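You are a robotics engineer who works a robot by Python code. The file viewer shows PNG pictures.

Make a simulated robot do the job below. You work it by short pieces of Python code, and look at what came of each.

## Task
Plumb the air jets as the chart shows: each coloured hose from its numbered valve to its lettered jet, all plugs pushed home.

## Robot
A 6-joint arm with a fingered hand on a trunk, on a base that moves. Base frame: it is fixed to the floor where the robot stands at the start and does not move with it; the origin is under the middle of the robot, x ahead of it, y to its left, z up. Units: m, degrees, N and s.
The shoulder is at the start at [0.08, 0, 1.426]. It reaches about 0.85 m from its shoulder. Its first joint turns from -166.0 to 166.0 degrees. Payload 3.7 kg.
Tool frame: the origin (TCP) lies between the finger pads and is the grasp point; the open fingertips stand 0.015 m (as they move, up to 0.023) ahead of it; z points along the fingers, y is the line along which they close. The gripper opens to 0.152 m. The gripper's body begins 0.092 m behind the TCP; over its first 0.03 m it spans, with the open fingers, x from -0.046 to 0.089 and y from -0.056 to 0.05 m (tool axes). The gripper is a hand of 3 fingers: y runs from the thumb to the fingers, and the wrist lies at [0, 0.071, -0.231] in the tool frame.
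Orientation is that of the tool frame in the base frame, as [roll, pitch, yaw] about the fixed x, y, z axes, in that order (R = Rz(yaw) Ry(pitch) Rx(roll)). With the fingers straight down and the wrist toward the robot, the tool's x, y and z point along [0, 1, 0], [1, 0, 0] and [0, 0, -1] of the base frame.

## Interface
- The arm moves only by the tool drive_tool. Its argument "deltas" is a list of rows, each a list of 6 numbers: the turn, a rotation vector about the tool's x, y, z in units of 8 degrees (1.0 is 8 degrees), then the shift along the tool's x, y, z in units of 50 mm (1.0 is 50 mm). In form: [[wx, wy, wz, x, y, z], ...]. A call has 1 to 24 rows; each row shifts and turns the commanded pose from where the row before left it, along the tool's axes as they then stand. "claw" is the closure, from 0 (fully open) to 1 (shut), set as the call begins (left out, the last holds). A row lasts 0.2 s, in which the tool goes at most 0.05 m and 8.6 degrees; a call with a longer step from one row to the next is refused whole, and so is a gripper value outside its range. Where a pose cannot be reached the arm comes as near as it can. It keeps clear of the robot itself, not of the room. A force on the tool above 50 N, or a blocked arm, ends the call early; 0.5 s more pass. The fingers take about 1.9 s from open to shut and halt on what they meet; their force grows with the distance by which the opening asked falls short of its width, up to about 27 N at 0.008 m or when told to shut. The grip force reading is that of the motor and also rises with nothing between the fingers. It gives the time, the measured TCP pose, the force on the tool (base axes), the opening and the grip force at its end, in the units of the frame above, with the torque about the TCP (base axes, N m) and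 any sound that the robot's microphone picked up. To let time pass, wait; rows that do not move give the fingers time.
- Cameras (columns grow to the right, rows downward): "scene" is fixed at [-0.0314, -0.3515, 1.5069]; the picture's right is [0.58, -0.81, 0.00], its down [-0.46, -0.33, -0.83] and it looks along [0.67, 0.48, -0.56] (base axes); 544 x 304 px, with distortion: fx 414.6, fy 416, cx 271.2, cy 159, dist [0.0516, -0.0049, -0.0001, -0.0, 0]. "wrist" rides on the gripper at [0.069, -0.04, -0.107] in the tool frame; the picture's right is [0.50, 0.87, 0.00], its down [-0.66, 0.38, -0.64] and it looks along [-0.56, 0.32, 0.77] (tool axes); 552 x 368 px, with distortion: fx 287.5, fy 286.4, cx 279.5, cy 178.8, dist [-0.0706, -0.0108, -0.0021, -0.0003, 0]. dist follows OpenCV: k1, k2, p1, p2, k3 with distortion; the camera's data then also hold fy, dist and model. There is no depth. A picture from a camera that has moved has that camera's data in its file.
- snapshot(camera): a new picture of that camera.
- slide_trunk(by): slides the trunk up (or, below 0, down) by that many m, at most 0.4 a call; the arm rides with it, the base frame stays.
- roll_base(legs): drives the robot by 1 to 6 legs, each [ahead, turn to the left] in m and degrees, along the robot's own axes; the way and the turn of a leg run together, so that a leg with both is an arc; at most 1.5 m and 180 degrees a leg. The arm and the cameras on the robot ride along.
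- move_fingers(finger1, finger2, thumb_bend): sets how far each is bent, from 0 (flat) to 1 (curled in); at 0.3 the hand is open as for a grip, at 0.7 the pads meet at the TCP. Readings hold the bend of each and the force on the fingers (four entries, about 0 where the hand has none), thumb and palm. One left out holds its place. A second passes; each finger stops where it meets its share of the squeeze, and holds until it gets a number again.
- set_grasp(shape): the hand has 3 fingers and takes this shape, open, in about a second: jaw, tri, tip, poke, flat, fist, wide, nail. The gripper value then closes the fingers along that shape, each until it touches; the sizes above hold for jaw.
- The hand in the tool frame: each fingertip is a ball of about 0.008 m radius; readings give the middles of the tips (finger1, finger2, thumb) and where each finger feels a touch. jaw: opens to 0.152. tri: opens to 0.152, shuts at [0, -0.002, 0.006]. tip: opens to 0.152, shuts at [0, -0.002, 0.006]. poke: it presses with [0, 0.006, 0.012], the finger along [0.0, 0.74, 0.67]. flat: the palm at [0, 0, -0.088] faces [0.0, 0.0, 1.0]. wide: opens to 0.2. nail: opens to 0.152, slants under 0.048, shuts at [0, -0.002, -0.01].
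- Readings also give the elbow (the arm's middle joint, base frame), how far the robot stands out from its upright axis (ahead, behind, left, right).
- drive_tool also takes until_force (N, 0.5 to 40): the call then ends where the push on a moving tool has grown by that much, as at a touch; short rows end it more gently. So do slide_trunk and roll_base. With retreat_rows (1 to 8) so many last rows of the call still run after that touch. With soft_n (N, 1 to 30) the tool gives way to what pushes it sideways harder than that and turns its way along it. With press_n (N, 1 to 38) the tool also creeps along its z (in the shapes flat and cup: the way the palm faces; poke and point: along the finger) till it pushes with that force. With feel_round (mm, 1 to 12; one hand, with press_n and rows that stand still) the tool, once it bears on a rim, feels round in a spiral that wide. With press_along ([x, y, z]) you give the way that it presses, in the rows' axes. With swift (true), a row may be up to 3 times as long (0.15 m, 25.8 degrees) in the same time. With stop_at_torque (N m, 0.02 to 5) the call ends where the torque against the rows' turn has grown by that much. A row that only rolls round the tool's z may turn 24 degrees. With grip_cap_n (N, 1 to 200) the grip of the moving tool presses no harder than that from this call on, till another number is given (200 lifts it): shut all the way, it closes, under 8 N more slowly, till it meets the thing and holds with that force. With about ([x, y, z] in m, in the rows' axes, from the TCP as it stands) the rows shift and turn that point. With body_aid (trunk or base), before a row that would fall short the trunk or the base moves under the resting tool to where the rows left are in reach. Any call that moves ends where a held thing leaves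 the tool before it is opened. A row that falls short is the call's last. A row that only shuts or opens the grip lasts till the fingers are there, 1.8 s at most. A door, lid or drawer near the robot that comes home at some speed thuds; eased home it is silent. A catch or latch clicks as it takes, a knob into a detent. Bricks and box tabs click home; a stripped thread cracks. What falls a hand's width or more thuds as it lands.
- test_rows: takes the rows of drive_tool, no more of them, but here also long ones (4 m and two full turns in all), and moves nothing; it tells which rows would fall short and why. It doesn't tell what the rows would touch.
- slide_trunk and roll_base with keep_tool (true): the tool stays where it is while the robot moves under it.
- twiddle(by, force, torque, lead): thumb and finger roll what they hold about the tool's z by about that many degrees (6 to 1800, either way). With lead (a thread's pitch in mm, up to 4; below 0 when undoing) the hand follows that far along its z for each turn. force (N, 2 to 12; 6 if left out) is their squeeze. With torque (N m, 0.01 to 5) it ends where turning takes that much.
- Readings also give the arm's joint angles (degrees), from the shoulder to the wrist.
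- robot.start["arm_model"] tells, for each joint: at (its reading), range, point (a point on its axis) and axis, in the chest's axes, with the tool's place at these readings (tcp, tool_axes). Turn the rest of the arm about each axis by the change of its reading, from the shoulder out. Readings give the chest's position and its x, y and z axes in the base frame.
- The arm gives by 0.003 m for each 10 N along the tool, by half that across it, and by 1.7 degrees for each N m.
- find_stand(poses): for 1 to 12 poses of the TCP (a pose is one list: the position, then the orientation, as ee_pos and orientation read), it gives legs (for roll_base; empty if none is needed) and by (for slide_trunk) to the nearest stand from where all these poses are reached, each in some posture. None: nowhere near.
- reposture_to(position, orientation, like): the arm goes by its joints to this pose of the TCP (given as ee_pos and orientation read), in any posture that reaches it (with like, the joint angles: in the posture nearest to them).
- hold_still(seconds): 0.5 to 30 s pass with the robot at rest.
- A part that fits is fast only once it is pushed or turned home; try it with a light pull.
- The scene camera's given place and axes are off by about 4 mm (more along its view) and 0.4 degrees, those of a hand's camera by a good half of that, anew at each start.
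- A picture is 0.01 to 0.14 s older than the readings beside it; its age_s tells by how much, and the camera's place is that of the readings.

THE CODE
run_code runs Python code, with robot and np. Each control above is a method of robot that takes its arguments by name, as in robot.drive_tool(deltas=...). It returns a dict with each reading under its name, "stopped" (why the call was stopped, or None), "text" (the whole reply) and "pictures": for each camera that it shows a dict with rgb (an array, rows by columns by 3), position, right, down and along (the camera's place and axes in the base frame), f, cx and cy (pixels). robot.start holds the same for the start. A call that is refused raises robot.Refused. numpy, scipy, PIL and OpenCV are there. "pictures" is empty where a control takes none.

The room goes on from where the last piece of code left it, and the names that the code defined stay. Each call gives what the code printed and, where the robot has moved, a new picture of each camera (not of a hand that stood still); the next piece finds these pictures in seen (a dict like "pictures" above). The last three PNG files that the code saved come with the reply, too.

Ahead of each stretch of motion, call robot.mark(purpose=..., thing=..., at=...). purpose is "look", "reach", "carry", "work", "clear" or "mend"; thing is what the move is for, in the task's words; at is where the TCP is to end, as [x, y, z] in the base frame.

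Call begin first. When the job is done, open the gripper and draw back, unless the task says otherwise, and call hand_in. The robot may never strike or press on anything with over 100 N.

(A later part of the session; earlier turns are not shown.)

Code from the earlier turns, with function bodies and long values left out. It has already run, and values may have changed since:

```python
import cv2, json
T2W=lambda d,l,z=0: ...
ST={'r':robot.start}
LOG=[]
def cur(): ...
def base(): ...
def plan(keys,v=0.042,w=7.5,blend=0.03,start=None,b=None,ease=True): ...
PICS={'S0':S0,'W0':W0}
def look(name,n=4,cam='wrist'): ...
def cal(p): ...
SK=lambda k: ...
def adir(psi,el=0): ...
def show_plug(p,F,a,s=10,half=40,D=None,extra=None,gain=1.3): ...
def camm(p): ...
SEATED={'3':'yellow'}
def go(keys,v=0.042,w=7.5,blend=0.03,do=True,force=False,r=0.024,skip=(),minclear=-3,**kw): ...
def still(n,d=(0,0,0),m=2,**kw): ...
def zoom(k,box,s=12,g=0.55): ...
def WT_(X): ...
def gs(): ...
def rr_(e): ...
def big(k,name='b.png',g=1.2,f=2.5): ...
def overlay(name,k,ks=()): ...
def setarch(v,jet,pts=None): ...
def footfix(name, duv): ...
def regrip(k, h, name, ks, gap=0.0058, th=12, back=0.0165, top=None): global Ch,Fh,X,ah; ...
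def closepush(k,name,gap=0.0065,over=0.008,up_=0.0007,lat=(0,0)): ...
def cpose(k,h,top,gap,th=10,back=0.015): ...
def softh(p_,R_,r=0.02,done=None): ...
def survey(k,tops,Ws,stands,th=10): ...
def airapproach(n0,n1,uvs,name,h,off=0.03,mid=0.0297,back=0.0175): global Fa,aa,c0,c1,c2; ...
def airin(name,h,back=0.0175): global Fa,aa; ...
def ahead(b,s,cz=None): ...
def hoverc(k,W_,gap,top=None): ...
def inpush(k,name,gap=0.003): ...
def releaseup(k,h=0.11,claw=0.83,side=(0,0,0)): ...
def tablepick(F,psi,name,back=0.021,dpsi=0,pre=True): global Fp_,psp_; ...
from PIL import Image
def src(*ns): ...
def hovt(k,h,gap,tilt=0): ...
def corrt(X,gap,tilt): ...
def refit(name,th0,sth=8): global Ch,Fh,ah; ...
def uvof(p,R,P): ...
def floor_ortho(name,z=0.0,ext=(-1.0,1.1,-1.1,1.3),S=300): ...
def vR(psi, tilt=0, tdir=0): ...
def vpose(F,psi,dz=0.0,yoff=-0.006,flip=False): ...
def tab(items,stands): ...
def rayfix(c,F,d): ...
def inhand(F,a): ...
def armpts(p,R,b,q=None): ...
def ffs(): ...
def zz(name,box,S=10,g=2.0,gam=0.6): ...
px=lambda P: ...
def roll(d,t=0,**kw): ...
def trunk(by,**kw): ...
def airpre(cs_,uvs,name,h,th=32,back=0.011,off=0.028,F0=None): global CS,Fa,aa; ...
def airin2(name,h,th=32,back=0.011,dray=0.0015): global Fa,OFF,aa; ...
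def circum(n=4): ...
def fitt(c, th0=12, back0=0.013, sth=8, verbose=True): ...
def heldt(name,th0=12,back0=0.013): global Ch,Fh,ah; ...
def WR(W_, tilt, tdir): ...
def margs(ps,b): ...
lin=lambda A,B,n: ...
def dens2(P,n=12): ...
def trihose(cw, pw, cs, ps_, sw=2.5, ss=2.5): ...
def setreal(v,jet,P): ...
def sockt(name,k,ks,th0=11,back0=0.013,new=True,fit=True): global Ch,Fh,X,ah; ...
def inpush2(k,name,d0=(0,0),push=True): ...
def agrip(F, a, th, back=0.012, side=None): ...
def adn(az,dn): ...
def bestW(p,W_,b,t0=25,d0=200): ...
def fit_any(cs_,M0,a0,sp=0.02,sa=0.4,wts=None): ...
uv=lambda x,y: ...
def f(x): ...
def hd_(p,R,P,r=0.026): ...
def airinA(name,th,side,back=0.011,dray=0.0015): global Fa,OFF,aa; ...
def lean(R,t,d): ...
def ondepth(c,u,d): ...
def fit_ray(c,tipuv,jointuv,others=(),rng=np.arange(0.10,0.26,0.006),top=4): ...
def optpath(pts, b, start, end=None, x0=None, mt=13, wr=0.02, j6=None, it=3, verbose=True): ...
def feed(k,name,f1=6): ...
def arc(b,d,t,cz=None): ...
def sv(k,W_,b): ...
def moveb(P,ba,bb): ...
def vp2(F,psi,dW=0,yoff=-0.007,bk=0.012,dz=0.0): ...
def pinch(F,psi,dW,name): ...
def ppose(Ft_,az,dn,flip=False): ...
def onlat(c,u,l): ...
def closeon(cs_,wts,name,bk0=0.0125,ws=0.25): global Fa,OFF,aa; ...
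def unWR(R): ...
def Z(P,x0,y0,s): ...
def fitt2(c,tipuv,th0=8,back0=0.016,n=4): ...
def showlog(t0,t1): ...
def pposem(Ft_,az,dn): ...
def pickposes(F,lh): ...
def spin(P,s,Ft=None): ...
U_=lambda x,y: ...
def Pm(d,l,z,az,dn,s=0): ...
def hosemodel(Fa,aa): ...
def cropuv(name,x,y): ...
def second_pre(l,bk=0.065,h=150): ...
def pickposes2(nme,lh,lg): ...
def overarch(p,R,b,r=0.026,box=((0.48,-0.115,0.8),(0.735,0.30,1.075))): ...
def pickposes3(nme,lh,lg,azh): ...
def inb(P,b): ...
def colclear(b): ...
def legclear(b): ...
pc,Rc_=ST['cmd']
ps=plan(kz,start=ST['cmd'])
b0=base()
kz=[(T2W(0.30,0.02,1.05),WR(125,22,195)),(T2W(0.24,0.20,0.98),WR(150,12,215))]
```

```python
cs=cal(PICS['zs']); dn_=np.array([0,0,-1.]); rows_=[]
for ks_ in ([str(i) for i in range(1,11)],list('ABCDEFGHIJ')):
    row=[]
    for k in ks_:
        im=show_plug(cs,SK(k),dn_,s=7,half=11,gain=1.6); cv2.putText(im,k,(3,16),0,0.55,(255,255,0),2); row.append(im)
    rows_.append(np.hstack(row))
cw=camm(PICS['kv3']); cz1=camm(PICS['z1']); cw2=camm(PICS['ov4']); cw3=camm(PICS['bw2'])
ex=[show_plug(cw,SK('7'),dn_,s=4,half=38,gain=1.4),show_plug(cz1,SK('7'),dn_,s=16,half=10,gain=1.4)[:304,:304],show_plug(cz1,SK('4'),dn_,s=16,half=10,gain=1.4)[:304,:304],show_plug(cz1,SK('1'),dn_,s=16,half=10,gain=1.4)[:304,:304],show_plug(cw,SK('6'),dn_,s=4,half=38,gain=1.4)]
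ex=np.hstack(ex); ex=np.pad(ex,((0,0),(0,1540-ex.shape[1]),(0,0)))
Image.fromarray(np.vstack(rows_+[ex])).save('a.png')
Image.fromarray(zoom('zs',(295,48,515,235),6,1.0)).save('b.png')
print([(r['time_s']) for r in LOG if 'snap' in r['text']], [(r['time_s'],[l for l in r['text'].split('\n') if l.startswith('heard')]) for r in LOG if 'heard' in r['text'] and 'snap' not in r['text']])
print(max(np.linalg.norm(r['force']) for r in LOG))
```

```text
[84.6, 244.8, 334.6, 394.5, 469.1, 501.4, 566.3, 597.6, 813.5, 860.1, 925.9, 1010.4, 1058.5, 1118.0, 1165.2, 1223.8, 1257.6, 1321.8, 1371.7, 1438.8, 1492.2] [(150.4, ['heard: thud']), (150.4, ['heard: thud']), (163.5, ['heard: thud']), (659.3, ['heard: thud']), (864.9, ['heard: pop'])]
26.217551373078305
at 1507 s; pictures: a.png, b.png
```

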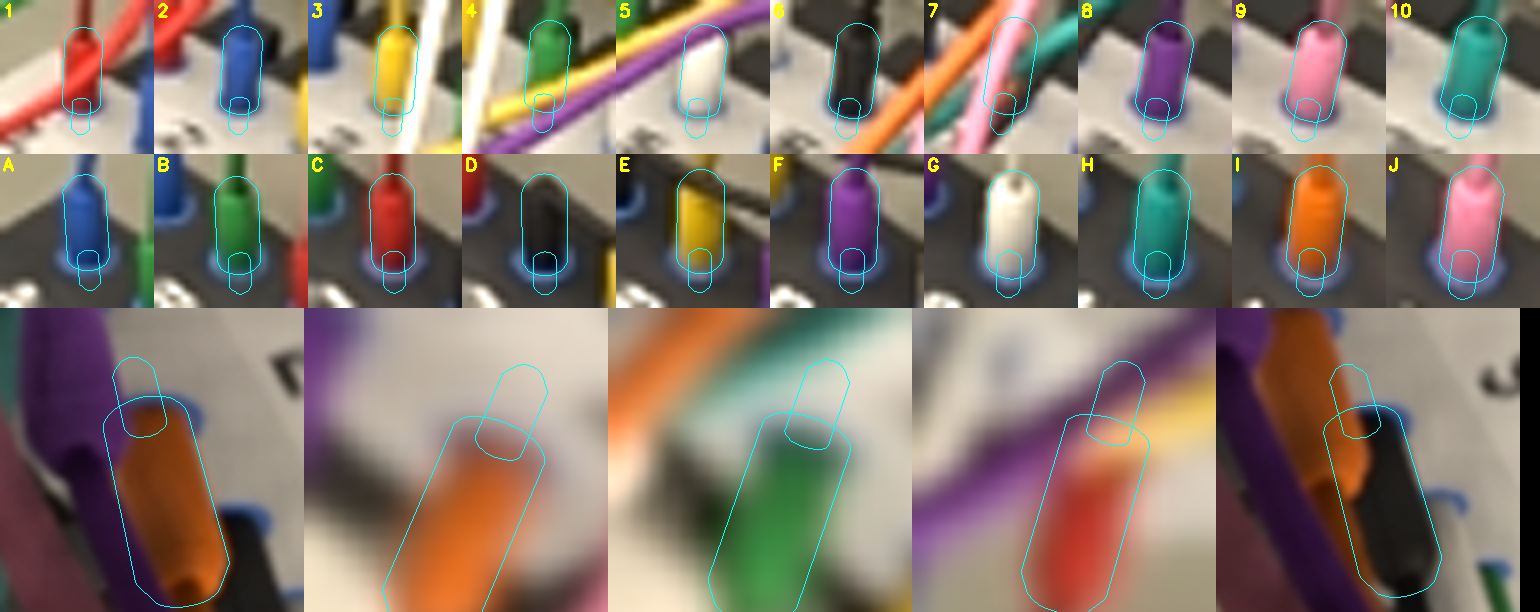

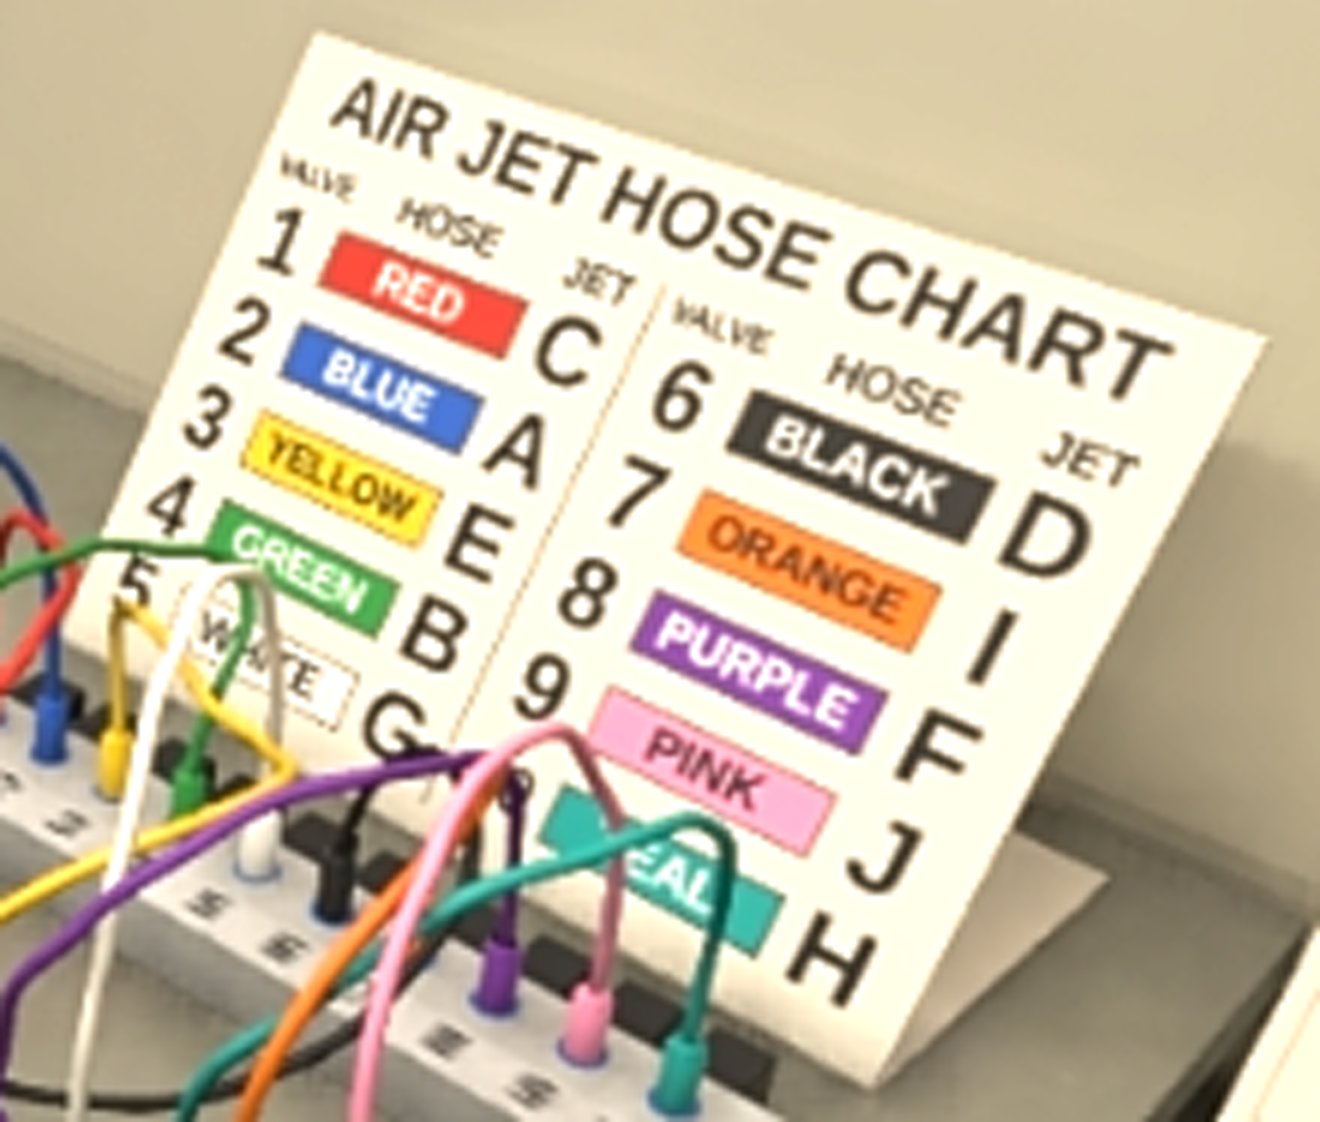

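Request:
hand_in()

```text
Handed in.
```

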